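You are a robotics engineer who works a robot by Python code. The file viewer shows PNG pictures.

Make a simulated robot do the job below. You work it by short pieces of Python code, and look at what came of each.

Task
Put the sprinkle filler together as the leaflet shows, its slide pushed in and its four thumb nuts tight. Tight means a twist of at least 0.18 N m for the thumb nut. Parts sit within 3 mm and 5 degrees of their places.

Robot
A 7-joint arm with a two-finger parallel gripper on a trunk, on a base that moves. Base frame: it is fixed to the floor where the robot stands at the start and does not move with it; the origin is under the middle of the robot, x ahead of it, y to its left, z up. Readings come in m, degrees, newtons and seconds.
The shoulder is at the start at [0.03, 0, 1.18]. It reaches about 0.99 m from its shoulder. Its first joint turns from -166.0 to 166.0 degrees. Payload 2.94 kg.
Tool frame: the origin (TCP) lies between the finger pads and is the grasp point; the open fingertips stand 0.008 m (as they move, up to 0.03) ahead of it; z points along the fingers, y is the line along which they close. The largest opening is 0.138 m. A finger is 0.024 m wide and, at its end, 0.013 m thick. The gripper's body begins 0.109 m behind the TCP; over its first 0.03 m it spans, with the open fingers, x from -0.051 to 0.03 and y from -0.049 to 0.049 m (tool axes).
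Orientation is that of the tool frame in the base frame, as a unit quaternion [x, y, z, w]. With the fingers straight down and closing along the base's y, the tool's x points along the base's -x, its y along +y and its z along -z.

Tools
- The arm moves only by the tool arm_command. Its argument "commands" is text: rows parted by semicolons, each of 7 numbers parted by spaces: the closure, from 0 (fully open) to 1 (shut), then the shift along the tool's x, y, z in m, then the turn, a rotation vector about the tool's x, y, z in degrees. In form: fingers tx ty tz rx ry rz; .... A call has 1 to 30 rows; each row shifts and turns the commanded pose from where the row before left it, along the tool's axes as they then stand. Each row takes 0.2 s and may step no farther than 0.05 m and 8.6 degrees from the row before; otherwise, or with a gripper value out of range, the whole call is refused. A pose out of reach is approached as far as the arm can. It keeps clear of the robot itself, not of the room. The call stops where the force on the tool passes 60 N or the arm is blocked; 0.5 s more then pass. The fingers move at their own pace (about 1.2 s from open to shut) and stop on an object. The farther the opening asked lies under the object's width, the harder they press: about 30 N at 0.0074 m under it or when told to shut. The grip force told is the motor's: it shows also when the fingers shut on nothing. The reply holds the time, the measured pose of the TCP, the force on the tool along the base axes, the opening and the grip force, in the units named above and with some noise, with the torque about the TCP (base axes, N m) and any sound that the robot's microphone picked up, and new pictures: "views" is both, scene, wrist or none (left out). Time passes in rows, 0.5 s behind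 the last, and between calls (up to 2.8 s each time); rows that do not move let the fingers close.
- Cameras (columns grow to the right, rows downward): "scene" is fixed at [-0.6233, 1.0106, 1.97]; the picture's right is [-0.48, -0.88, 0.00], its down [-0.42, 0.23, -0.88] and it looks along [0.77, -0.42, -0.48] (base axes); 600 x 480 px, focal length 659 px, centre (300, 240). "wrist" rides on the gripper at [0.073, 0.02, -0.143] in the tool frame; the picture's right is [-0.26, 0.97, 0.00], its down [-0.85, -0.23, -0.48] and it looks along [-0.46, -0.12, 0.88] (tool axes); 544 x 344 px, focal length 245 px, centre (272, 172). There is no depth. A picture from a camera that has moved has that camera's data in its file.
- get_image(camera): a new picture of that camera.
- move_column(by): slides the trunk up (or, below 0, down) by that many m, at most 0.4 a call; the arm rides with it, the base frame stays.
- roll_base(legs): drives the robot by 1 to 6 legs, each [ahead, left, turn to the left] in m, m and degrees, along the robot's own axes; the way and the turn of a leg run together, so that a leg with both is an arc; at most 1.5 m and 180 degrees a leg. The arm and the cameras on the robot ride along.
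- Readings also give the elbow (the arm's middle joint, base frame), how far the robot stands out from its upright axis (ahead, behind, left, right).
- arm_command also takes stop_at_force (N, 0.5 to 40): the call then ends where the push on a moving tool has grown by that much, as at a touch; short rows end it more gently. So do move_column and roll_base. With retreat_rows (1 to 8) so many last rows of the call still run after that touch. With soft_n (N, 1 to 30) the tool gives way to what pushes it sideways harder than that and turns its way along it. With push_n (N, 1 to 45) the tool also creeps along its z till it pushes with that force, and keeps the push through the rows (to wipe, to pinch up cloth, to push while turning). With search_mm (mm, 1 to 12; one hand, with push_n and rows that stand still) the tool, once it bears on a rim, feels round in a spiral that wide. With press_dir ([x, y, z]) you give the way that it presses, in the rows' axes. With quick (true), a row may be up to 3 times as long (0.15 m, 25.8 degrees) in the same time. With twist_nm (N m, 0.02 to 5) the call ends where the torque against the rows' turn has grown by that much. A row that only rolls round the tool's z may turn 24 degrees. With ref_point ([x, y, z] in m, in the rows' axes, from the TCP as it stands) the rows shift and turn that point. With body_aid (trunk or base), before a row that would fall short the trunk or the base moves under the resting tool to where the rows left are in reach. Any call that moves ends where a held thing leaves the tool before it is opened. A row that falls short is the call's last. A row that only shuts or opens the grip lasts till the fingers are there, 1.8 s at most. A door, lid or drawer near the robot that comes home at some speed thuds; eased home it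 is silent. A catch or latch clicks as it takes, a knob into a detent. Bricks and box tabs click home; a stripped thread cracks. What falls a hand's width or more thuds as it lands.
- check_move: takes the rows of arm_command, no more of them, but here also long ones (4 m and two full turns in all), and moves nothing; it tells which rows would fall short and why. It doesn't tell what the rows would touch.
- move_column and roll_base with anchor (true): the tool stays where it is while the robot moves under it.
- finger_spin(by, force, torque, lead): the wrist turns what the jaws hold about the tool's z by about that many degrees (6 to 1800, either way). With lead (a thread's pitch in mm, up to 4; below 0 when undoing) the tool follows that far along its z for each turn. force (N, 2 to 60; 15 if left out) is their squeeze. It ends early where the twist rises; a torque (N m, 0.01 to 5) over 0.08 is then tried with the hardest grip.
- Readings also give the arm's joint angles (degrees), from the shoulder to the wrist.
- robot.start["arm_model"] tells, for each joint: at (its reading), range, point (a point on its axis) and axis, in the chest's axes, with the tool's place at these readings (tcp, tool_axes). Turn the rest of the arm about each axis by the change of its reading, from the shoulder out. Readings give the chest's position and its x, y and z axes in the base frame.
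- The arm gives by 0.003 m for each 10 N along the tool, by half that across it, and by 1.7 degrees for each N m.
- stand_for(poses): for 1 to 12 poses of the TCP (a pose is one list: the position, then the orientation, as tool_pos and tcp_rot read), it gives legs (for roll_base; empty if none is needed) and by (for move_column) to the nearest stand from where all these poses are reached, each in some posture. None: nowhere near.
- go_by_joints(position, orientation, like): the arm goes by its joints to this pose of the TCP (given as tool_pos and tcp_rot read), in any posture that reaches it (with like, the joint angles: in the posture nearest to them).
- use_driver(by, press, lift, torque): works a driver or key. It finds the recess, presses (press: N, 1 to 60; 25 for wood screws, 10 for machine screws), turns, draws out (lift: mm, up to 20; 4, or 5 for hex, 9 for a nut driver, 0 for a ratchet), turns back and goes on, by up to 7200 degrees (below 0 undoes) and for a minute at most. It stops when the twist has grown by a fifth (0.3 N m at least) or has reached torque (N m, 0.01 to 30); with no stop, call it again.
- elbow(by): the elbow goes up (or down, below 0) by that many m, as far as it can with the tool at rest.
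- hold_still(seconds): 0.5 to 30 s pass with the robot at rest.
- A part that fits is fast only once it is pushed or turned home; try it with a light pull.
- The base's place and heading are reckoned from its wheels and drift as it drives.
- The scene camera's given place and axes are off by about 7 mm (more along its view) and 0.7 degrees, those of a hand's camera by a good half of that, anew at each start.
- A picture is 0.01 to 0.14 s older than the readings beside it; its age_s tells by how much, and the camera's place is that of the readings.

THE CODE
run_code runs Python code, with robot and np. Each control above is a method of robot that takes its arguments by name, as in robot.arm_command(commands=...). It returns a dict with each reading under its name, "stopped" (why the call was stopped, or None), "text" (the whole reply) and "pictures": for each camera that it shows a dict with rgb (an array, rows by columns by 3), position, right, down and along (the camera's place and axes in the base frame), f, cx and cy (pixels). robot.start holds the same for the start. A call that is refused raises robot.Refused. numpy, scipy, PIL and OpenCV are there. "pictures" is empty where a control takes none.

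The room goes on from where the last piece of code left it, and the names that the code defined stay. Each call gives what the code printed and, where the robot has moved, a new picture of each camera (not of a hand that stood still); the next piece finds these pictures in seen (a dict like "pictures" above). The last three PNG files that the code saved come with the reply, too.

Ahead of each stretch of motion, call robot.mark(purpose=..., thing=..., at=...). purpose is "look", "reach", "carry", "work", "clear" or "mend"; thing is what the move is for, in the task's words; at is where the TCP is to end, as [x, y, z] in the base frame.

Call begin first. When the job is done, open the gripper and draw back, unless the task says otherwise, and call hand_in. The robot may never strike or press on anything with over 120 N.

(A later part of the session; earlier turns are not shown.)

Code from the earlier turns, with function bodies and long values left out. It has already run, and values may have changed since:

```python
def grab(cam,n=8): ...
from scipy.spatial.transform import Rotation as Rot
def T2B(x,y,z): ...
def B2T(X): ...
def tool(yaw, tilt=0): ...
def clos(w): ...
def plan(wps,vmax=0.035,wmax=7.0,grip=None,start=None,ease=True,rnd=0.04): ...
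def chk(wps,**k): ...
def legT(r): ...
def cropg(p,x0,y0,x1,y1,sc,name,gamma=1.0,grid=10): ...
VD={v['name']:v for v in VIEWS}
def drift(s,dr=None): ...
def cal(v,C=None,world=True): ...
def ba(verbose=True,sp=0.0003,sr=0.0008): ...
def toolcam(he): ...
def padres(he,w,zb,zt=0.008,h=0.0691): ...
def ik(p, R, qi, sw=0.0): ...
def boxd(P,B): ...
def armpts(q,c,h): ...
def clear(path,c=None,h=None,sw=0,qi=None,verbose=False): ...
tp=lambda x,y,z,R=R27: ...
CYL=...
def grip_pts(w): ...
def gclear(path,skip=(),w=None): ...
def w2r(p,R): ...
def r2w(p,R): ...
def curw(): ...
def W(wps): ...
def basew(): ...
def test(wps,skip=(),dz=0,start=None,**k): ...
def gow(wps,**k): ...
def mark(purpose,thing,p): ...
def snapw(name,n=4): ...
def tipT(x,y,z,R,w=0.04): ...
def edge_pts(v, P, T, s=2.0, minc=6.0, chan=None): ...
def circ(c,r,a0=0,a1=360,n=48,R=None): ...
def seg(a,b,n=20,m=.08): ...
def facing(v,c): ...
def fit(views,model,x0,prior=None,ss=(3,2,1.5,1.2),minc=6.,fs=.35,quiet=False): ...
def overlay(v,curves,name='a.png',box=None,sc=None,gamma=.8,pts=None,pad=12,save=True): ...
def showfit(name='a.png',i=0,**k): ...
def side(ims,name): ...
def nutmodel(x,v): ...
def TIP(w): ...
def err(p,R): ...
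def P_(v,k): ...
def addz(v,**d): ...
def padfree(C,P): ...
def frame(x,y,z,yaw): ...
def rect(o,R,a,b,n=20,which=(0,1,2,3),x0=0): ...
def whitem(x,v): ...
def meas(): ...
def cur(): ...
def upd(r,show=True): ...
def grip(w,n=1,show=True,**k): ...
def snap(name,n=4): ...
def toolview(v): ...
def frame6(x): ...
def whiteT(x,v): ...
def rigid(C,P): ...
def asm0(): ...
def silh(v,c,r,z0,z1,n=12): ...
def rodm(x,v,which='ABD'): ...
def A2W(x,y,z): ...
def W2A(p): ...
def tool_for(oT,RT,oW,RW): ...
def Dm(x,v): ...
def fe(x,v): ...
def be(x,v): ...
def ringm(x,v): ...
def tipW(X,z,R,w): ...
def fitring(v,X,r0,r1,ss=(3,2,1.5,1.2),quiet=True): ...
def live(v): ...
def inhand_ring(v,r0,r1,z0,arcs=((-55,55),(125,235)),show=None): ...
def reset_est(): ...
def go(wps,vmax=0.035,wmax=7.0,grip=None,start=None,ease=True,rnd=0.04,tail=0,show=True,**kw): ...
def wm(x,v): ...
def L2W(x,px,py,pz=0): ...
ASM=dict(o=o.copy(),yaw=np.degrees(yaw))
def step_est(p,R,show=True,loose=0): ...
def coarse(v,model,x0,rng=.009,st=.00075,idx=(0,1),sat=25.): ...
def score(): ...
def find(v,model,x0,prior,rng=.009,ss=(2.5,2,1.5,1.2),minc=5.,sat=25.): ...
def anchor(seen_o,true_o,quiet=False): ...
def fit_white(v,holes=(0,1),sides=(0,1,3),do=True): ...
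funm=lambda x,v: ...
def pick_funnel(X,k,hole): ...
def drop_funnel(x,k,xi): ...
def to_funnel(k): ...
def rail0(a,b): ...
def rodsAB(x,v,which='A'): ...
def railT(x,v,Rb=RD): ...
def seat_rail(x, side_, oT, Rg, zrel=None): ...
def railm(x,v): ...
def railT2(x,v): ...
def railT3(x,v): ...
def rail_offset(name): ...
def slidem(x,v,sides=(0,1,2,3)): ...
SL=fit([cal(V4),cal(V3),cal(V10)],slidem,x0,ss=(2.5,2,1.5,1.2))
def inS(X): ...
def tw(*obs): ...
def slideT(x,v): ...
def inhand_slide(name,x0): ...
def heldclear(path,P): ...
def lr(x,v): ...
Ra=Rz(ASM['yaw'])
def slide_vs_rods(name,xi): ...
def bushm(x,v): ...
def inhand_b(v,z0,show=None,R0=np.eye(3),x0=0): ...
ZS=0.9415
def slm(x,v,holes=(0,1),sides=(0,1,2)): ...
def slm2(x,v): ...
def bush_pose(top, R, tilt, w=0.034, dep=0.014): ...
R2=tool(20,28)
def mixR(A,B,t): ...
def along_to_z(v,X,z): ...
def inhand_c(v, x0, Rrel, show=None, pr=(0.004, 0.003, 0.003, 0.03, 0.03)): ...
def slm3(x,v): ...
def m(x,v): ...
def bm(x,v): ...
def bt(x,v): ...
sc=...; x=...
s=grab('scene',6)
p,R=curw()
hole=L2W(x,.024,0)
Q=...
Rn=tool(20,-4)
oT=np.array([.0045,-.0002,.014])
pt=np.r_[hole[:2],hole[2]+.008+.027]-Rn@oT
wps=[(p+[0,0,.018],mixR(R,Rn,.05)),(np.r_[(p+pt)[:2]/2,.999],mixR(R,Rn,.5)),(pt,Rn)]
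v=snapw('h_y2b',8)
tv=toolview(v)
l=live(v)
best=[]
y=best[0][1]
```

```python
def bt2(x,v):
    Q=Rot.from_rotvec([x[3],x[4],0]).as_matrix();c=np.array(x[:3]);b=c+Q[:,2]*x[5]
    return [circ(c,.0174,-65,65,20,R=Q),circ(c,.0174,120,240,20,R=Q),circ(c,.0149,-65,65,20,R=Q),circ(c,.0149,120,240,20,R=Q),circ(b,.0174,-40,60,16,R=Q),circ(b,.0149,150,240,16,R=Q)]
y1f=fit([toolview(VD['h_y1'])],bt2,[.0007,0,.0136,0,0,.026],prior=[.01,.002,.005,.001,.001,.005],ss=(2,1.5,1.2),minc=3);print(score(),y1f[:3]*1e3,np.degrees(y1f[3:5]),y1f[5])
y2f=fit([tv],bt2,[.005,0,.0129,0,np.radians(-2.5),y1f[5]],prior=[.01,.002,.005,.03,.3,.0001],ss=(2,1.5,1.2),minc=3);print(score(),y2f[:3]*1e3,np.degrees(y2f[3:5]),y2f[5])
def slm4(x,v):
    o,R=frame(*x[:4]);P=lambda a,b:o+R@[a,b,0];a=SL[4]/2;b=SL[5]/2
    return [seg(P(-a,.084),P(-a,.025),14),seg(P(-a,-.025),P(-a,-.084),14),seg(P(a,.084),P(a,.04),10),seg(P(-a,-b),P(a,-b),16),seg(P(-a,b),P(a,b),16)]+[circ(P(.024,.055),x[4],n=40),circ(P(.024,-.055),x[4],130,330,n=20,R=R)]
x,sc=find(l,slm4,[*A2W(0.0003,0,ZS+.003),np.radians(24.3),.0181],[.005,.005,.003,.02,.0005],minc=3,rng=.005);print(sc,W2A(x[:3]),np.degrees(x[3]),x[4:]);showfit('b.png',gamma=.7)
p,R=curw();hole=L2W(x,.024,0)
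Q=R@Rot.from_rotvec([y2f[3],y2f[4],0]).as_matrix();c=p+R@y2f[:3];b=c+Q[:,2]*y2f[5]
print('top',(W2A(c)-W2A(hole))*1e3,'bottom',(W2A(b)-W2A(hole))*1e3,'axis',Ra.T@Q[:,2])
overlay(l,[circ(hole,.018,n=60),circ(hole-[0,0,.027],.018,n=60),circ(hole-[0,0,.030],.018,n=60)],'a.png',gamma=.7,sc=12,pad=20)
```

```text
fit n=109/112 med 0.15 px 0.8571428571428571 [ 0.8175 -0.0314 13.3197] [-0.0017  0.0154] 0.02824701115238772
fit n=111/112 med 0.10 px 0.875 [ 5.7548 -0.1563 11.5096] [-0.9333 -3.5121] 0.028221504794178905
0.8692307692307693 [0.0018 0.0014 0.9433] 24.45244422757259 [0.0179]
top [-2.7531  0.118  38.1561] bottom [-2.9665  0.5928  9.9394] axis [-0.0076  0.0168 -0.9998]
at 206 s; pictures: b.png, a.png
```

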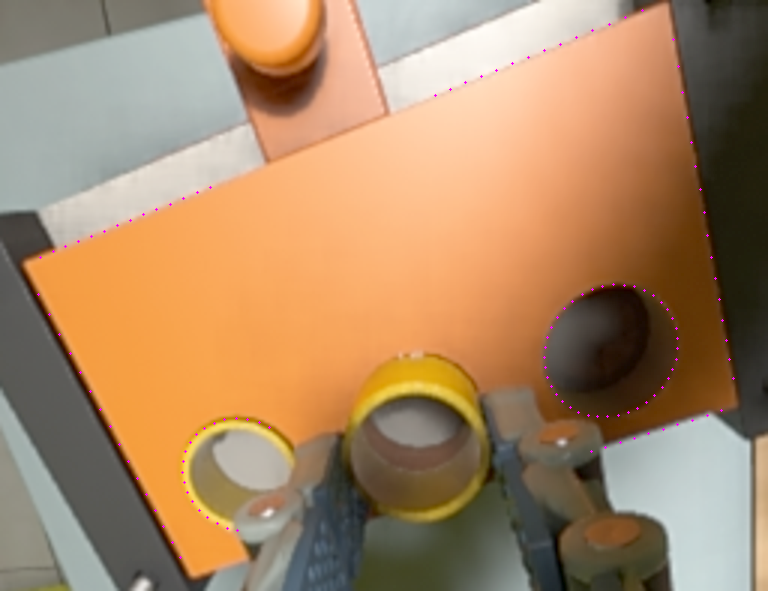

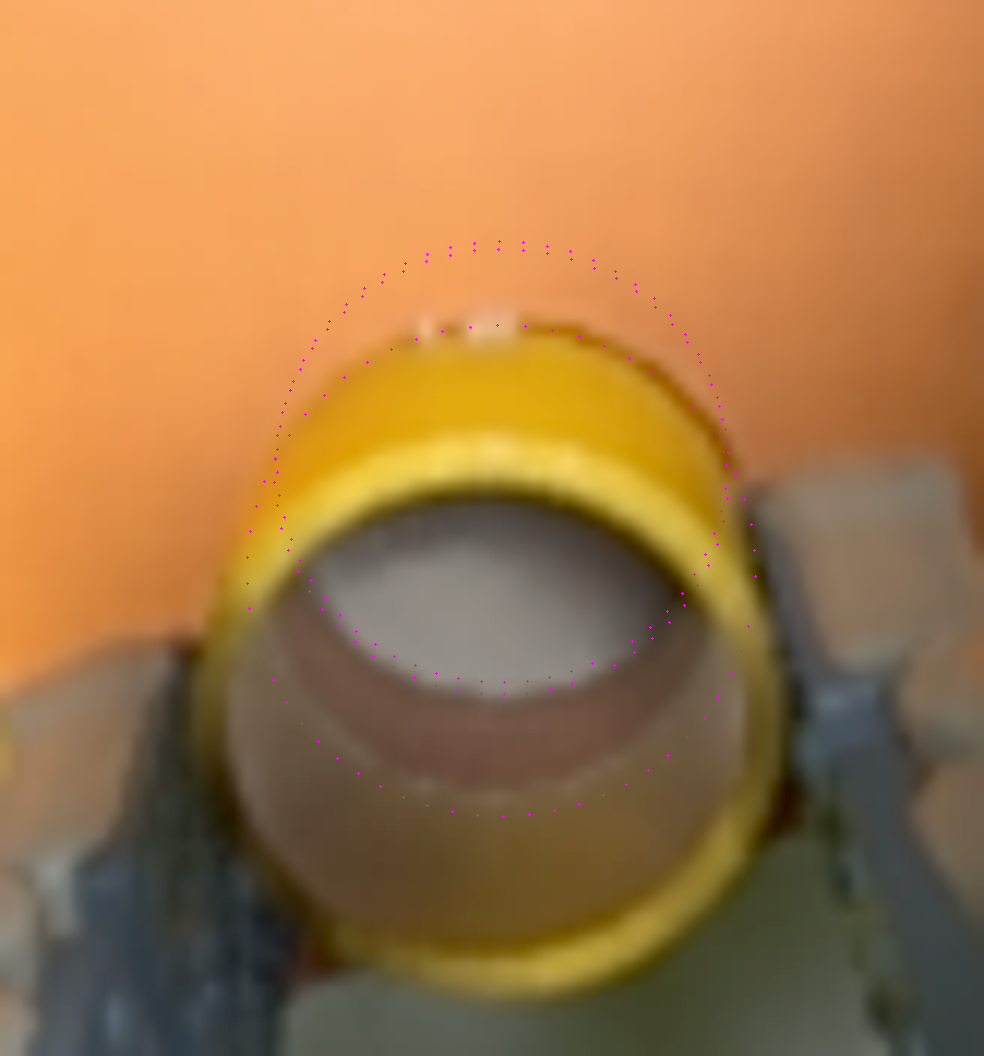

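```python
Rn2=Ra@Rot.from_rotvec([np.radians(-.5),0,0]).as_matrix()@Ra.T@R
bT=R.T@(b-p)
pa=b+Ra@[.0027,-.0005,-.005]-Rn2@bT;pe=pa-[0,0,.0125]
mark('mend','yellow bushing',pe)
r=gow([(pa,Rn2),(pe,Rn2)],vmax=.004,stop_at_force=3,rnd=.001)
err(pe,Rn2)
v=snapw('i_y2f',6);l=live(v);cropg(l,235,95,325,185,10,'b.png',gamma=.7)
```

```text
t 207.9 T [ 0.7142 -0.1839  0.9838] F [-0.8, -0.3, 0.2] M [-0.01, -0.01, 0.03] open 0.0349 gf 17.5 q [ 29  28  -5  87   0  68 -37] | stopped: stopped in row 6: the force on the tool changed by as much as was asked; the commanded pose now lies on the row's line, as far along as the tool got
    innov T mm [0.7 0.9 0. ] deg [ 0.17 -0.22 -0.11]
   err T mm [0.1297 0.171  8.4156] deg [ 0.0505 -0.0657 -0.0325]
at 208 s; pictures: scene, wrist, b.png
```

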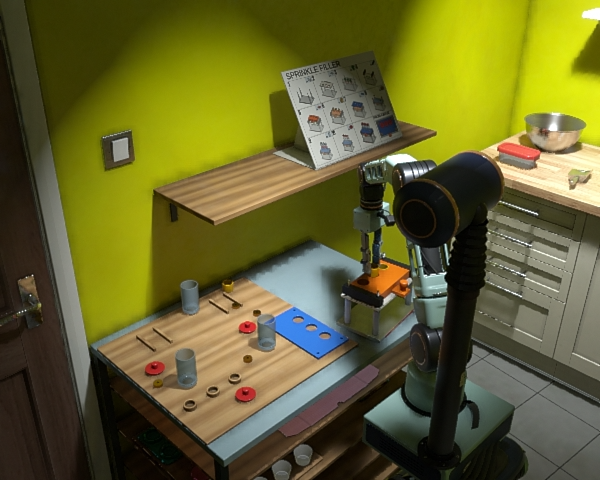

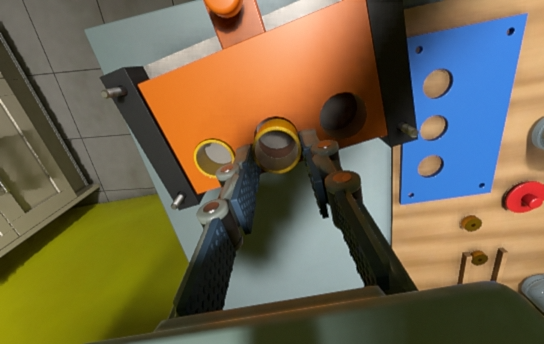

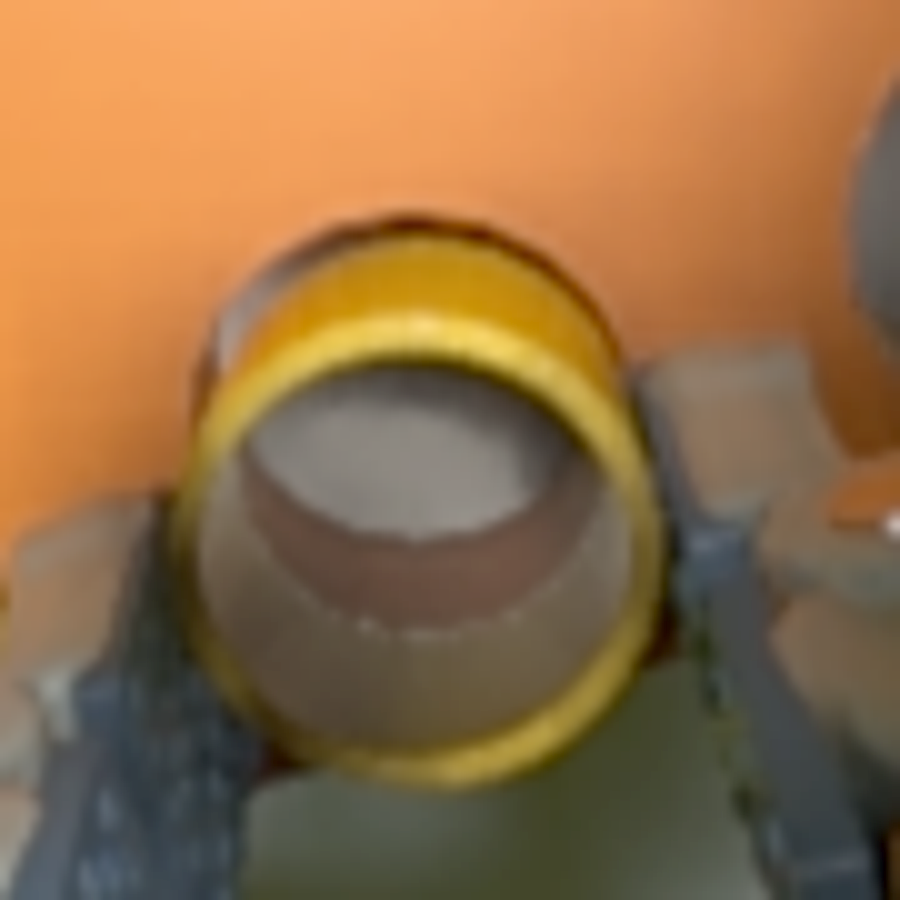

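```python
tv=toolview(v)
y2f=fit([tv],bt2,y2f,prior=[.01,.002,.005,.03,.3,.0001],ss=(1.2,1.,1.),minc=3);print(score(),y2f[:3]*1e3,np.degrees(y2f[3:5]),y2f[5])
x,sc=find(l,slm4,[*A2W(0.0003,0,ZS+.003),np.radians(24.3),.0181],[.005,.005,.003,.02,.0005],minc=3,rng=.005);print(sc,W2A(x[:3]),np.degrees(x[3]),x[4:])
p,R=curw();hole=L2W(x,.024,0)
Q=R@Rot.from_rotvec([y2f[3],y2f[4],0]).as_matrix();c=p+R@y2f[:3];b=c+Q[:,2]*y2f[5]
print('top',(W2A(c)-W2A(hole))*1e3,'bottom',(W2A(b)-W2A(hole))*1e3,'axis',Ra.T@Q[:,2])
hh=fit([l],lambda x,v:[circ([x[0],x[1],hole[2]],.018,120,290,n=30,R=Ra)],hole[:2],ss=(1.2,1,1));print((W2A(np.r_[hh,hole[2]])-W2A(hole))*1e3)
overlay(l,[circ(np.r_[hh,hole[2]],.018,n=60),circ(b,.0174,n=60,R=Q)],'a.png',gamma=.8,sc=14,pad=10)
```

```text
fit n=104/112 med 0.11 px 0.8303571428571429 [ 6.302  -0.1289 11.3899] [-1.9346 -6.1933] 0.02822603849644193
0.8 [0.0014 0.0009 0.9434] 24.40418351656037 [0.0179]
top [ 0.0248  0.6254 29.1029] bottom [1.2043 1.2582 0.9086] axis [ 0.0418  0.0224 -0.9989]
fit n=25/30 med 0.11 px [-0.2655 -0.0072  0.    ]
at 208 s; pictures: a.png
```

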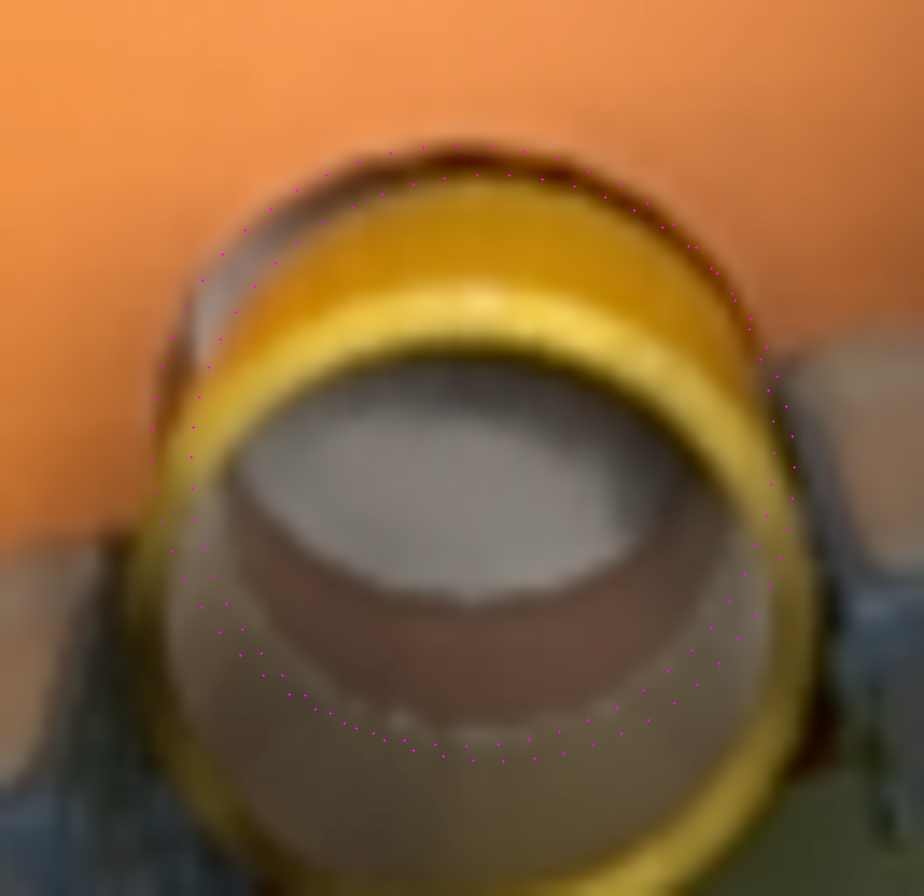

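```python
Rc=Ra@Rot.from_rotvec([0,np.radians(2.2),0]).as_matrix()@Ra.T
print(Ra.T@Rc@Q[:,2])
Rn3=Rc@R;bT=R.T@(b-p)
pa=b+Ra@[-.0013,-.0011,.0002]-Rn3@bT;pe=pa-[0,0,.009]
mark('mend','yellow bushing',pe)
r=gow([(pa,Rn3),(pe,Rn3)],vmax=.003,wmax=1.5,stop_at_force=3,rnd=.0003)
err(pe,Rn3)
v=snapw('i_y2g',6);l=live(v);cropg(l,235,95,325,185,10,'b.png',gamma=.7)
```

```text
[ 0.0034  0.0224 -0.9997]
t 209.5 T [ 0.7149 -0.1858  0.9742] F [0.5, 0.0, 0.3] M [0.0, -0.01, -0.01] open 0.0349 gf 17.0 q [ 28  30  -6  85  -2  69 -36] | stopped: None
    innov T mm [ 0.3 -1.4  0.4] deg [ 0.01  0.34 -0.11]
   err T mm [ 0.0076 -0.045   0.0118] deg [ 0.001   0.0238 -0.0079]
at 210 s; pictures: scene, wrist, b.png
```

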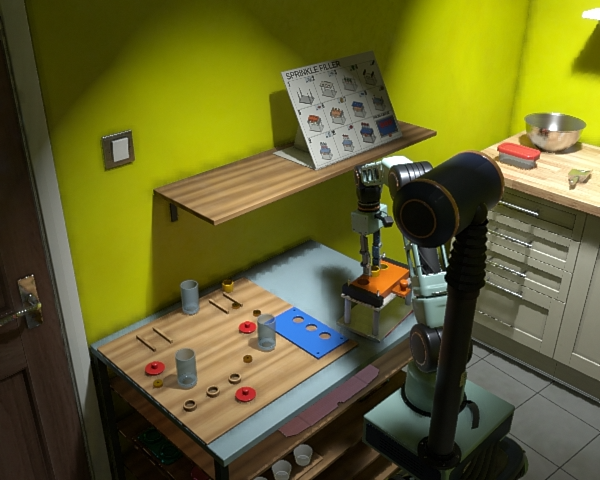

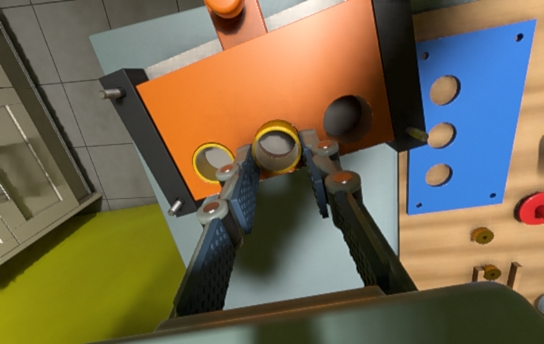

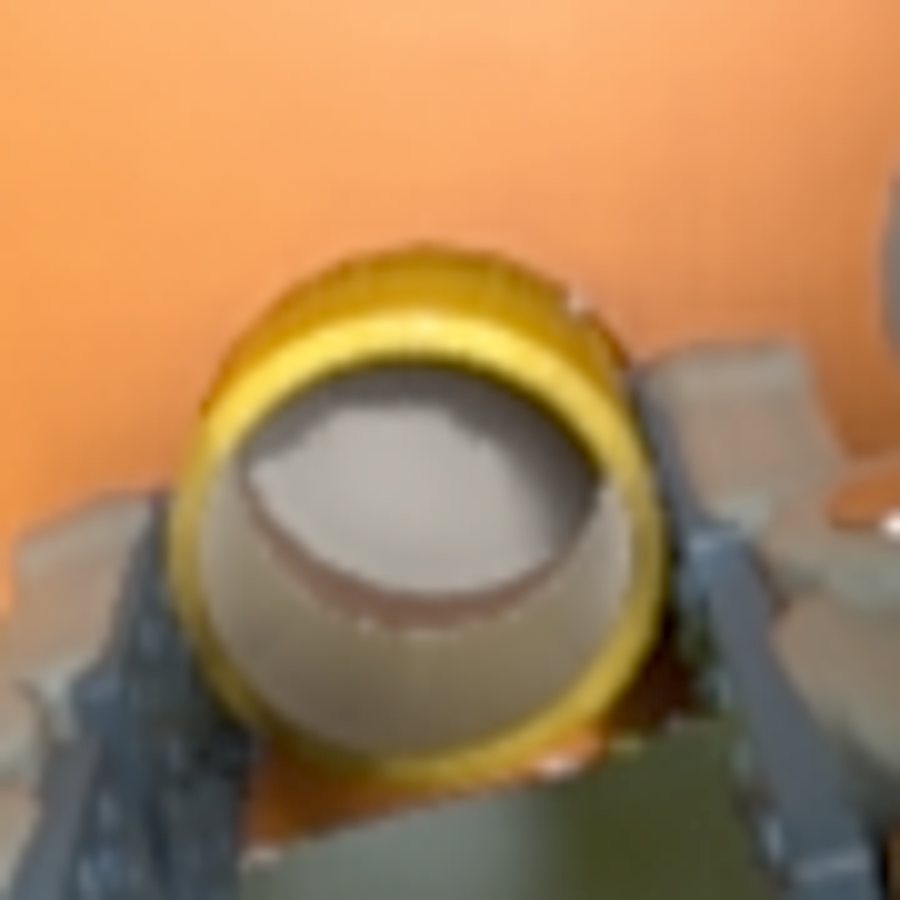

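```python
mark('clear','yellow bushing',pe+[0,0,.03])
grip(.046)
v=snapw('d_y2',4);l=live(v)
cropg(v,180,80,380,200,5,'a.png',gamma=.7)
def btilt(x,v,Rrel,h=.0282,ro=.0174,ri=.0149):
    Q=Rot.from_rotvec([x[3],x[4],0]).as_matrix()@Rrel;c=np.array(x[:3]);d=Q.T@(v['position']-c);f=np.degrees(np.arctan2(d[1],d[0]));b=c-Q[:,2]*h
    return [circ(c,ro,f+125,f+235,16,R=Q),circ(c,ri,f-60,f+60,16,R=Q),circ(c,ri,f+125,f+235,16,R=Q),circ(b,ro,f-70,f+70,20,R=Q)]+[seg(b+Q@[ro*np.cos(a),ro*np.sin(a),.002],b+Q@[ro*np.cos(a),ro*np.sin(a),.012],8) for a in np.radians([f-83,f+83])]
for nm in ('g_y2','h_y2','i_y2'):
    tv=toolview(VD[nm]);y=fit([tv],lambda x,v:btilt(x,v,R2.T),[.0005,0,.015,0,0],prior=[.004,.003,.005,.003,.003],ss=(1.5,1.2,1),minc=2);print(nm,y[:3]*1e3,np.degrees(y[3:]),score())
    if nm=='h_y2': showfit('b.png',pad=10,gamma=.6)
    if nm!='g_y2':
        ll=live(VD[nm]);x,sc=find(ll,slm3,[*A2W(0.0003,0,ZS+.003),np.radians(24.3),.0181],[.005,.005,.003,.01,.0005],minc=3,rng=.003);pp,RR=r2w(VD[nm]['tp'],VD[nm]['tR']);b=pp+RR@(y[:3]-R2.T[:,2]*.0282);print('   bottom-hole',(W2A(b)-W2A(L2W(x,.024,0)))*1e3)
```

```text
t 210.1 T [ 0.7148 -0.1858  0.9742] F [-0.02, -0.35, 0.21] M [0.0, 0.01, 0.0] open 0.0458 gf 0.1 q [ 28  30  -6  85  -2  69 -36] | stopped: None
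fit n=62/84 med 0.24 px g_y2 [ 0.7012 -0.0944 13.9569] [ 0.0191 -2.8607] 0.5714285714285714
fit n=78/84 med 0.15 px h_y2 [ 0.0748 -0.1774 15.475 ] [-0.0345 -0.7369] 0.8571428571428571
   bottom-hole [ 1.119  -1.4764  2.0753]
fit n=63/84 med 0.11 px i_y2 [ 1.5447  0.1071 12.5489] [-0.1097 -0.9601] 0.6547619047619048
   bottom-hole [-0.1967  0.7746  1.2057]
at 210 s; pictures: scene, wrist, a.png, b.png
```

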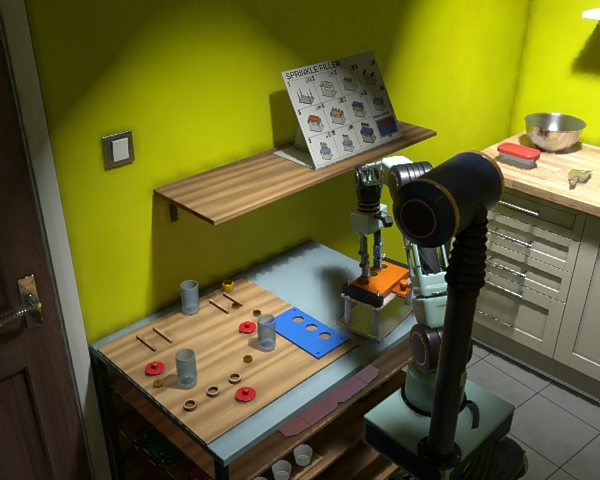

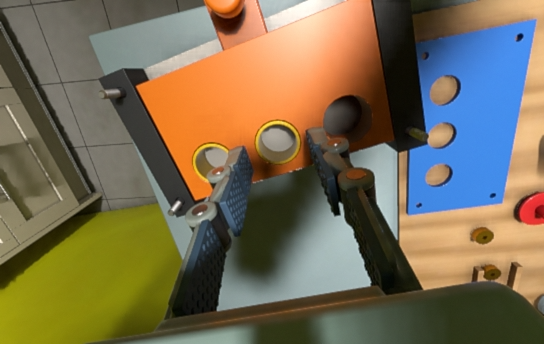

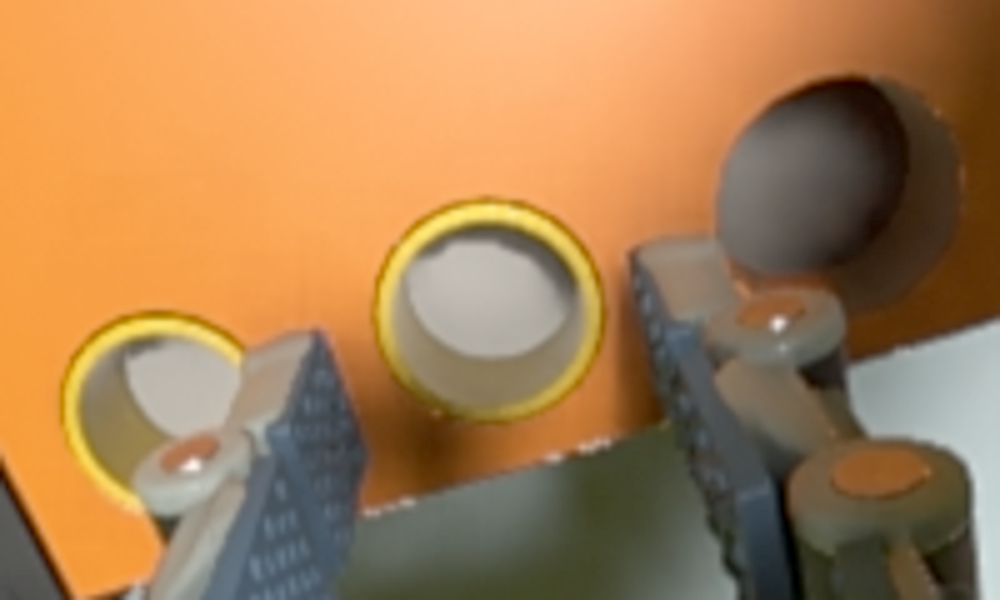

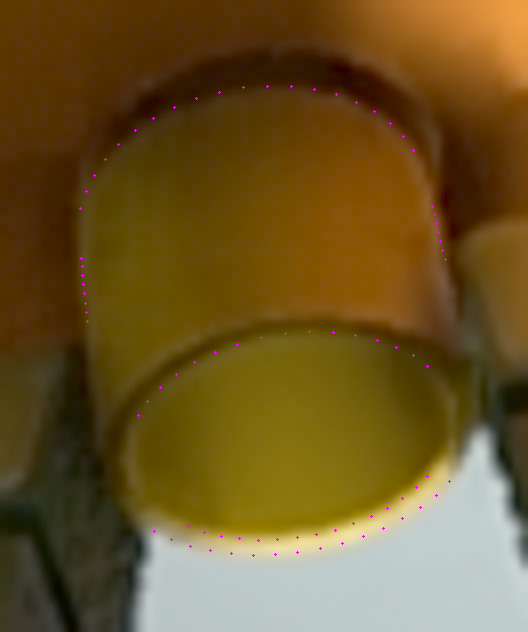

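```python
R3=tool(12,35);Y3=T2B(1.0945,.0456,.8385)
pg=bush_pose(Y3,R3,35)
ph=pg+[0,0,.018]+T2B(-.03,0,0)
p0,R0=curw()
wps=[(p0+[0,0,.035],R0,clos(.046)),(T2B(.80,-.10,1.0),mixR(R0,R3,.55),clos(.05)),(T2B(.93,0.0,.915),R3,clos(.05)),(ph,R3,clos(.05))]
o=test(wps);chk(W(wps));print(np.round(o[:,0],3))
o=test([(pg+[0,0,.008]+T2B(-.01,0,0),R3,clos(.048)),(pg,R3,clos(.046))],start=(ph,R3),skip=('y3',))
```

```text
16 rows; min shelf 0.034 wall 0.111  ikerr 0.0000  q4min 70 q6 14..73
near: [((0.0184, 15), 'sR'), ((0.0198, 15), 'y3')]
16 rows: every row is in reach
[0.096 0.091 0.087 0.082 0.078 0.07  0.061 0.058 0.063 0.063 0.066 0.055 0.047 0.042 0.036 0.034]
4 rows; min shelf 0.034 wall 0.081  ikerr 0.0000  q4min 59 q6 22..26
near: [((0.0079, 2), 'sR'), ((0.0102, 3), 'board')]
at 210 s; pictures: scene, wrist
```

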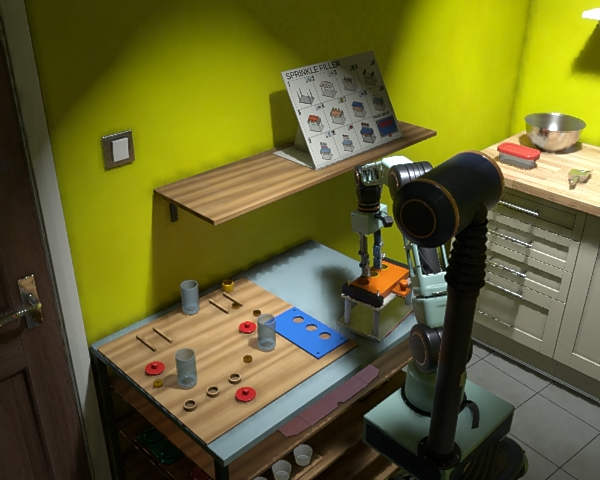

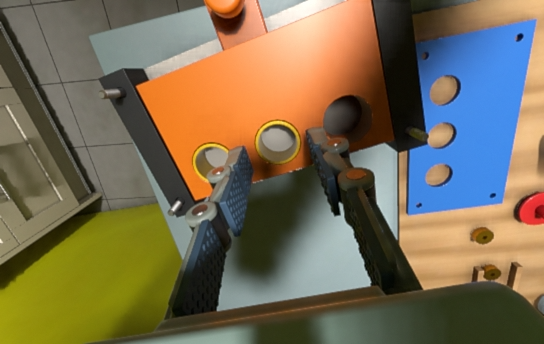

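```python
mark('reach','yellow bushing',pg)
r=gow(wps)
v=snapw('y3h',6);l=live(v)
x,sc=find(l,bushm,[*Y3,.0174,.0149,.0282],[.005,.005,.002,.0002,.0003,.0003],ss=(2,1.5,1.2),minc=3);print(sc,B2T(x[:3]),x[3:])
showfit('b.png',pad=25,gamma=.6)
```

```text
t 213.8 T [1.0584 0.051  0.871 ] F [0.1, -0.1, 0.2] M [0.03, -0.02, -0.05] open 0.0502 gf 0.0 q [ 1 54 -6 69 12 23 -9] | stopped: None
    innov T mm [ 0.7 -0.1  1.6] deg [0.07 0.17 0.23]
0.6923076923076923 [1.0908 0.0485 0.8387] [0.0176 0.014  0.0255]
at 214 s; pictures: scene, wrist, b.png
```

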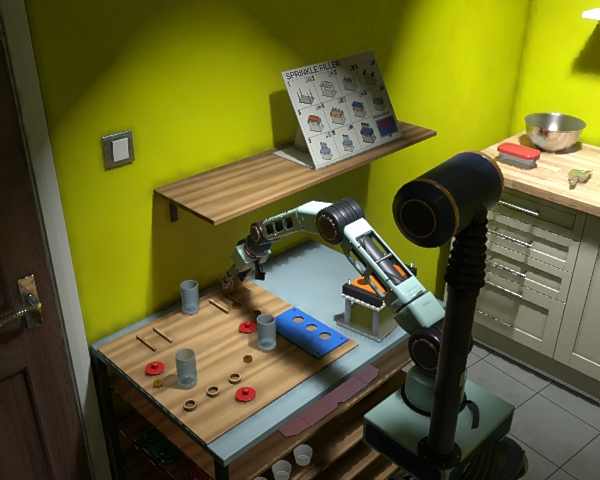

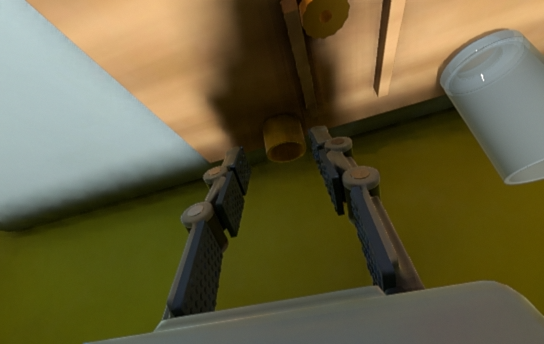

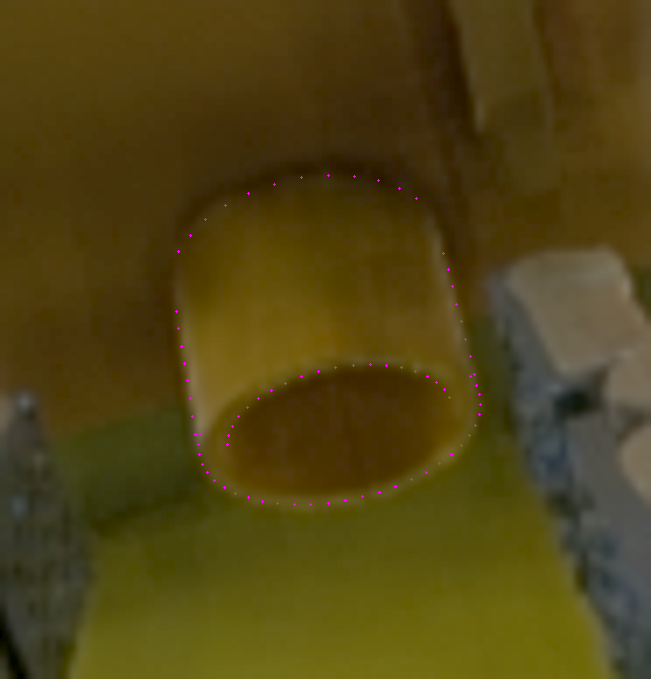

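```python
Y3=T2B(1.0925,.0482,.8385)
pg=bush_pose(Y3,R3,35,dep=.0145)
wps=[(pg+[0,0,.009]+T2B(-.008,0,0),R3,clos(.047)),(pg,R3,clos(.045))]
test(wps,skip=('y3',))
mark('reach','yellow bushing',pg)
r=gow(wps,vmax=.008,stop_at_force=5)
if not r['stopped']:
    grip(.027)
    v=snapw('g_y3',6);tv=toolview(v);p,R=curw()
    y=fit([tv],lambda x,v:btilt(x,v,R3.T),[*(R.T@(Y3-p)),0,0],prior=[.004,.003,.005,.003,.003],ss=(3,2,1.5,1.2,1),minc=2);print(y[:3]*1e3,np.degrees(y[3:]),score(),R.T@(Y3-p)*1e3);showfit('b.png',pad=25,gamma=.55)
```

```text
3 rows; min shelf 0.033 wall 0.083  ikerr 0.0000  q4min 60 q6 23..25
near: [((0.0068, 1), 'sR'), ((0.0097, 2), 'board')]
t 215.8 T [1.0863 0.0547 0.8508] F [-0.1, 0.0, 0.2] M [0.02, -0.03, -0.01] open 0.0455 gf 0.1 q [ 0 60 -7 60 12 26 -7] | stopped: None
    innov T mm [-0.3  0.9 -1.1] deg [-0.02  0.38  0.15]
t 216.6 T [1.0864 0.0548 0.851 ] F [0.14, 0.13, -0.01] M [0.01, -0.02, 0.03] open 0.0345 gf 25.6 q [ 0 60 -7 60 12 26 -7] | stopped: None
fit n=68/84 med 0.17 px [-2.7505 -0.1513 16.3482] [-0.0279 -0.045 ] 0.6785714285714286 [-1.354  -0.0331 17.5039]
at 217 s; pictures: scene, wrist, b.png
```

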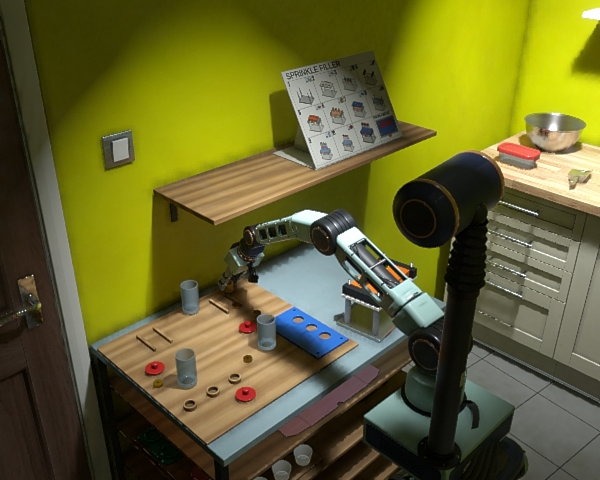

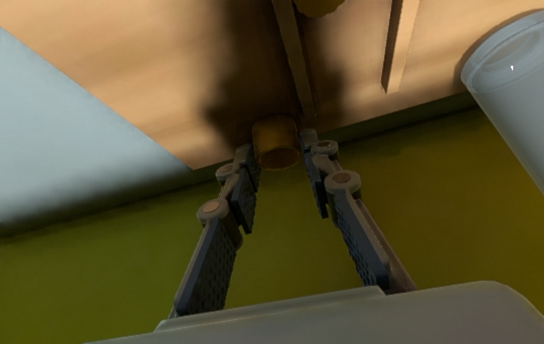

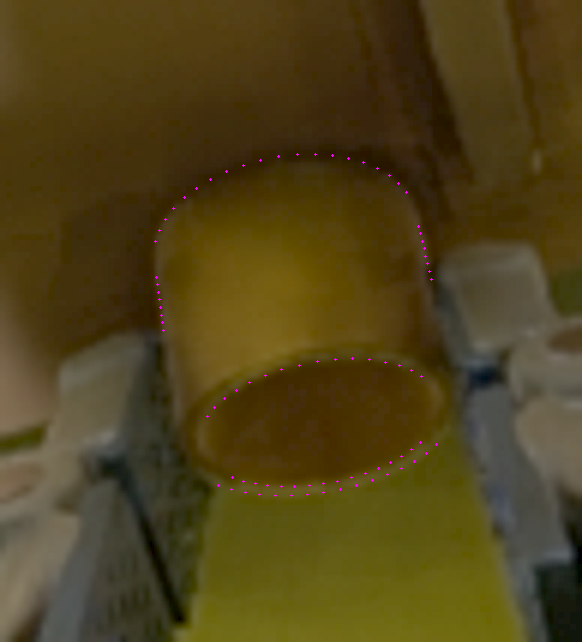

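```python
CYL.pop('y3',None);ZS=.9438
p0,R0=curw();oT=np.array([-.0025,0,.0163]);R3b=tool(ASM['yaw'],35)
top=A2W(0.0245,0.0555,ZS+.005+.0282)
pt=top-R3b@oT
wps=[(p0+[0,0,.02]+T2B(-.015,-.003,0),R3),(T2B(.94,.01,.915),R3),(T2B(.80,-.07,1.0),mixR(R3,R3b,.6)),(np.r_[pt[:2],1.018]+Ra@[0.02,0.0,0],R3b),(pt,R3b)]
o=test(wps,rnd=.025);
path,_=plan(wps,start=(p0,R0),rnd=.025);P=np.vstack([circ(oT-R3.T[:,2]*h,.0175,n=12,R=R3.T)[0] for h in (0,.0282)]);heldclear(path,P)
print([np.round(W2A(q[0]),3).tolist() for q in path[-7:]])
```

```text
17 rows; min shelf 0.030 wall 0.091  ikerr 0.0000  q4min 63 q6 13..38
near: [((0.0095, 0), 'sR'), ((0.0163, 16), 'A'), ((0.0195, 0), 'board')]
held near: [((0.022, 13), 'A')]
[[0.154, 0.106, 0.993], [0.125, 0.094, 1.003], [0.096, 0.082, 1.008], [0.066, 0.069, 1.013], [0.037, 0.058, 1.015], [0.02, 0.055, 1.0], [0.013, 0.056, 0.989]]
at 217 s; pictures: none, as the robot has not moved
```

```python
mark('carry','yellow bushing',pt-[0,0,.013])
r=gow(wps,rnd=.025)
def slm5(x,v):
    o,R=frame(*x[:4]);P=lambda a,b:o+R@[a,b,0];a=SL[4]/2;b=SL[5]/2
    return [seg(P(-a,.084),P(-a,.025),14),seg(P(a,-.084),P(a,0.0),12),seg(P(-a,-b),P(a,-b),16),seg(P(-a,b),P(a-.02,b),16)]+[circ(P(.024,0),x[4],n=30),circ(P(.024,-.055),x[4],n=30),circ(P(.024,.055),x[4],115,245,n=24,R=R)]
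def meas_y3(name,y0):
    v=snapw(name,8);tv=toolview(v);l=live(v);p,R=curw()
    y=fit([tv],lambda x,v:btilt(x,v,R3.T),y0,prior=[.004,.003,.005,.003,.003],ss=(2,1.5,1.2,1),minc=2);print(y[:3]*1e3,np.degrees(y[3:]),score())
    x,sc=find(l,slm5,[*A2W(0.0003,0,ZS),np.radians(24.3),.018],[.005,.005,.003,.01,.0003],minc=3,rng=.004);print(sc,W2A(x[:3]),np.degrees(x[3]),x[4:]);showfit('a.png',gamma=.6)
    hole=L2W(x,.024,.055);Q=R@Rot.from_rotvec([y[3],y[4],0]).as_matrix()@R3.T;b=p+R@y[:3]-Q[:,2]*.0282;print('bottom-hole',(W2A(b)-W2A(hole))*1e3)
    overlay(l,[circ(hole,.018,n=48),circ(b,.0174,n=48,R=Q),circ(p+R@y[:3],.0174,n=48,R=Q)],'b.png',gamma=.55,sc=13,pad=10)
    return y,hole,b
y,hole,b=meas_y3('h_y3',[*oT,0,0])
```

```text
t 220.5 T [ 0.6868 -0.1338  0.9884] F [0.2, -0.5, 0.5] M [-0.04, 0.01, -0.01] open 0.0345 gf 26.7 q [ 75   8  31 126  45  34 -89] | stopped: None
    innov T mm [ 1.5  0.4 -0.3] deg [-0.13 -0.01  0.15]
fit n=68/84 med 0.11 px [-3.6053 -0.2428 19.4888] [-0.0547 -0.7011] 0.6428571428571429
0.6197183098591549 [-0.001   0.0005  0.9441] 23.9445970491748 [0.0173]
bottom-hole [ 4.6623 -0.0859  2.7032]
at 220 s; pictures: scene, wrist, a.png, b.png
```

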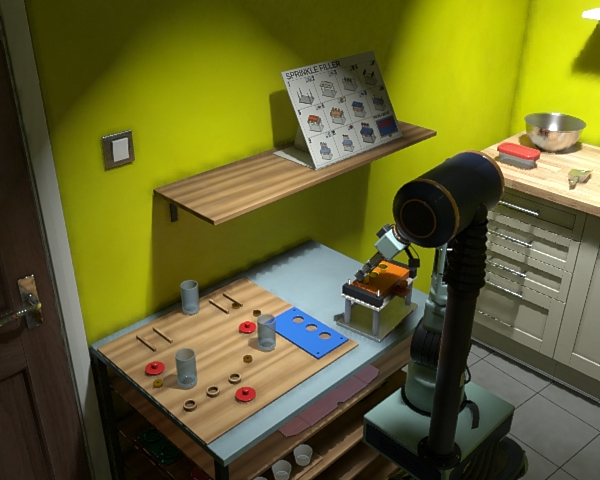

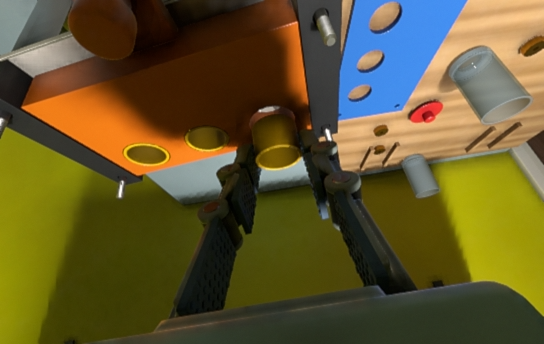

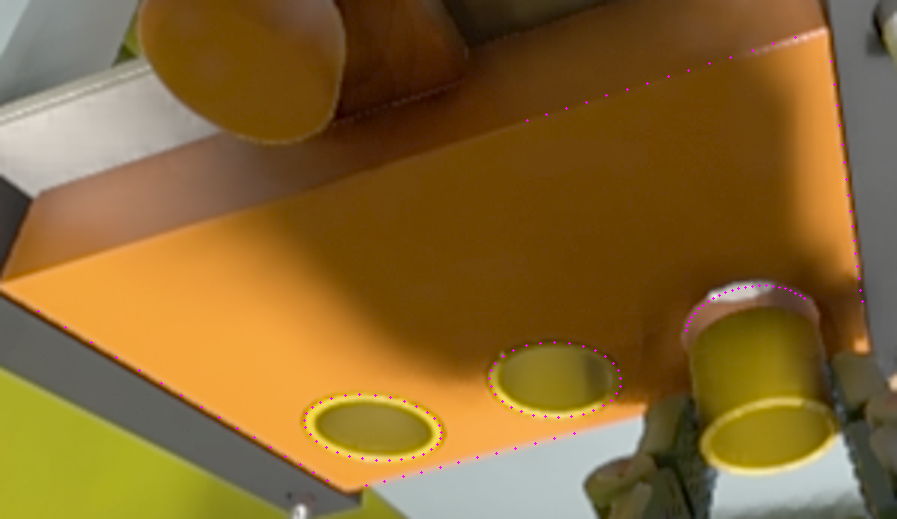

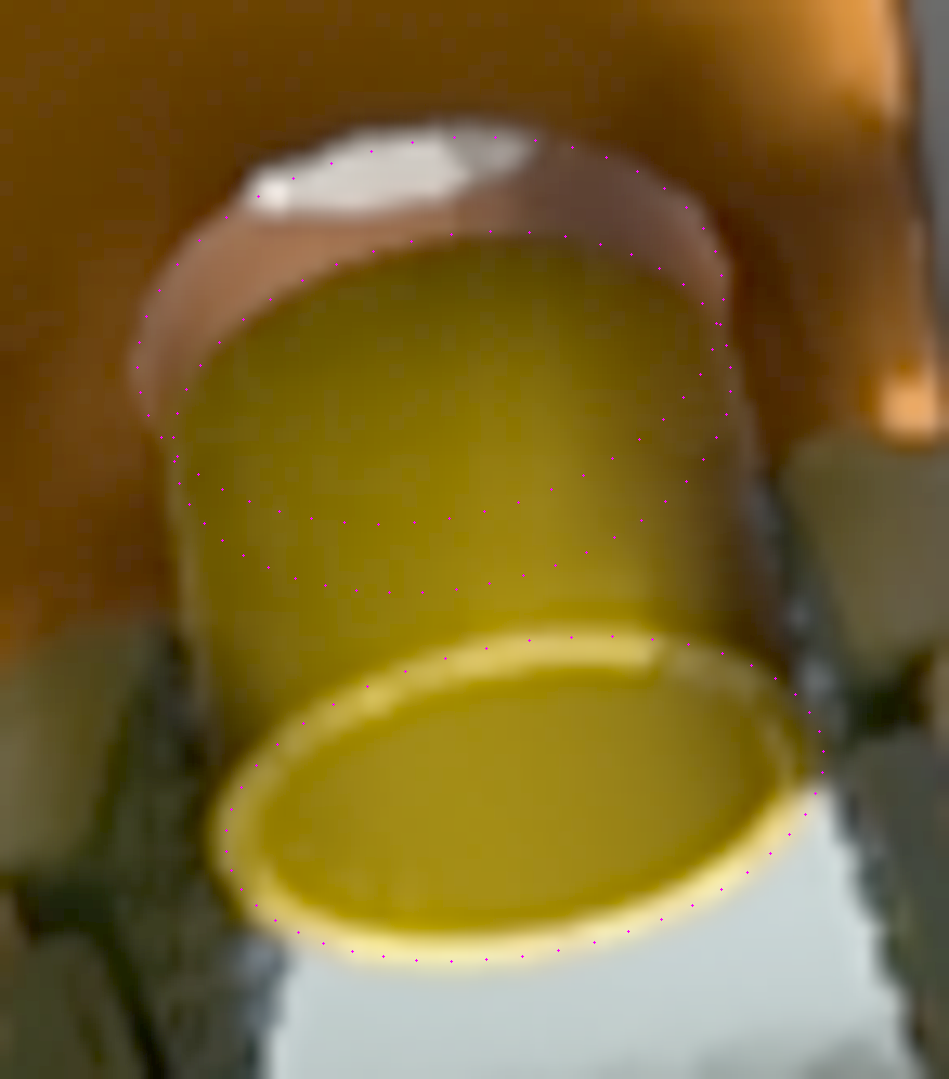

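```python
def ringfit(view,c0,Q,rm,free='z',arcs=((0,360),),n=60,hw=.00125,ss=(1.2,1,1),show=None):
    def m(x,v):
        c=np.array(x[:3]);return [circ(c,x[4]+s*x[3],a,b,int(n*(b-a)/360),R=Q) for s in(-1,1) for a,b in arcs]
    pr=[.01,.01,.01,.002,1e-5] if free=='z' else [.01,.01,1e-5,.002,.003]
    x=fit([view],m,[*c0,hw,rm],prior=pr,ss=ss,minc=3,quiet=True);sc=score()
    if show: showfit(show,pad=10,gamma=.6)
    return x,sc
# calibrate on the seated ones
l2=live(VD['d_y2']);x,sc=find(l2,lambda x,v:slm4(x,v)[:-1],[*A2W(0.0003,0,ZS),np.radians(24.3),.018],[.005,.005,.003,.02,.0005],minc=3,rng=.005);print(sc,W2A(x[:3]))
z,sc=ringfit(l2,L2W(x,.024,0),Ra,.0163,'r');print('seated',sc,(W2A(z[:3])-W2A(L2W(x,.024,0)))*1e3,z[3:]*1e3)
l3=live(VD['h_y3'])
def slm6(x,v):
    o,R=frame(*x[:4]);P=lambda a,b:o+R@[a,b,0];a=SL[4]/2;b=SL[5]/2
    return [seg(P(-a,.084),P(-a,.025),14),seg(P(-a,-.084),P(-a,-.04),10),seg(P(a,-.084),P(a,0.0),14),seg(P(-a,-b),P(a,-b),16),seg(P(-a,b),P(a-.02,b),16)]+[circ(P(.024,.055),.018,100,260,n=30,R=R)]+[circ(P(.024,-.055),z[4]+s*x[4],n=24) for s in(-1,1)]
x=fit([l3],slm6,[*A2W(-0.001,0.0005,ZS),np.radians(24.),.00125],prior=[.005,.005,.003,.01,.001],ss=(1.5,1.2,1),minc=3);print(score(),W2A(x[:3]),np.degrees(x[3]),x[4]);showfit('a.png',gamma=.6)
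hole=L2W(x,.024,.055)
zz,sc=ringfit(l3,L2W(x,.024,-.055),Ra,.0163,'r');print('seated, this view',sc,zz[3:]*1e3)
tv=toolview(VD['h_y3']);p,R=curw()
for rm in (z[4],zz[4]):
    w_,sc=ringfit(tv,[-.003,0,.0175],R3.T,rm,'z',show='b.png',ss=(1.5,1.2,1,1));b=p+R@(w_[:3]-R3.T[:,2]*.0282);print(sc,w_*1e3,'bottom-hole',(W2A(b)-W2A(hole))*1e3)
```

```text
0.8727272727272727 [0.0017 0.0009 0.9432]
seated 0.9833333333333333 [ 0.0169 -0.0949 -0.    ] [ 1.0598 16.2089]
fit n=141/148 med 0.17 px 0.8783783783783784 [-0.001   0.0005  0.944 ] 23.964466251473155 0.0012027296650527854
seated, this view 0.875 [ 1.1924 16.0213]
0.7583333333333333 [-2.2285 -0.2043 16.7271  1.2315 16.2089] bottom-hole [ 1.7172 -0.0878  4.1874]
0.7666666666666667 [-1.3677 -0.0232 14.8675  1.2144 16.0214] bottom-hole [-0.0544  0.0927  5.2172]
at 220 s; pictures: a.png, b.png
```

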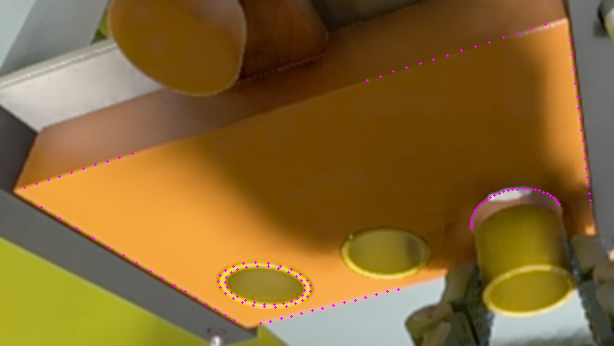

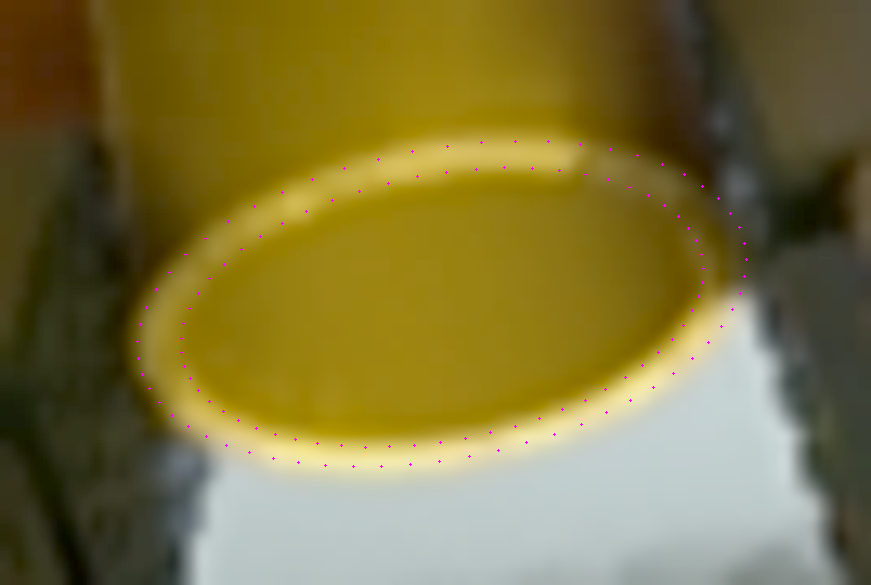

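```python
pa=p+Ra@[-.0019,0,-.0015];pe=np.r_[pa[:2],p[2]-.0125]
print('finger corner at the end',pe[2]-.029*np.cos(np.radians(35))-.012*np.sin(np.radians(35)))
mark('carry','yellow bushing',pe)
r=gow([(pa,R3b),(pe,R3b)],vmax=.0018,stop_at_force=2,rnd=.0005)
err(pe,R3b)
v=snapw('i_y3',8);l=live(v);cropg(l,235,95,325,185,10,'b.png',gamma=.55)
```

```text
finger corner at the end 0.9457171818778589
t 222.6 T [ 0.6835 -0.1326  0.9782] F [-0.6, -0.1, 0.0] M [0.02, 0.03, 0.02] open 0.0345 gf 25.5 q [ 76   9  31 126  46  32 -92] | stopped: None
    innov T mm [-0.7  0.6  2.2] deg [-0.17  0.01  0.11]
   err T mm [-0.0231  0.0207  0.0741] deg [-0.0111  0.001   0.0072]
at 223 s; pictures: scene, wrist, b.png
```

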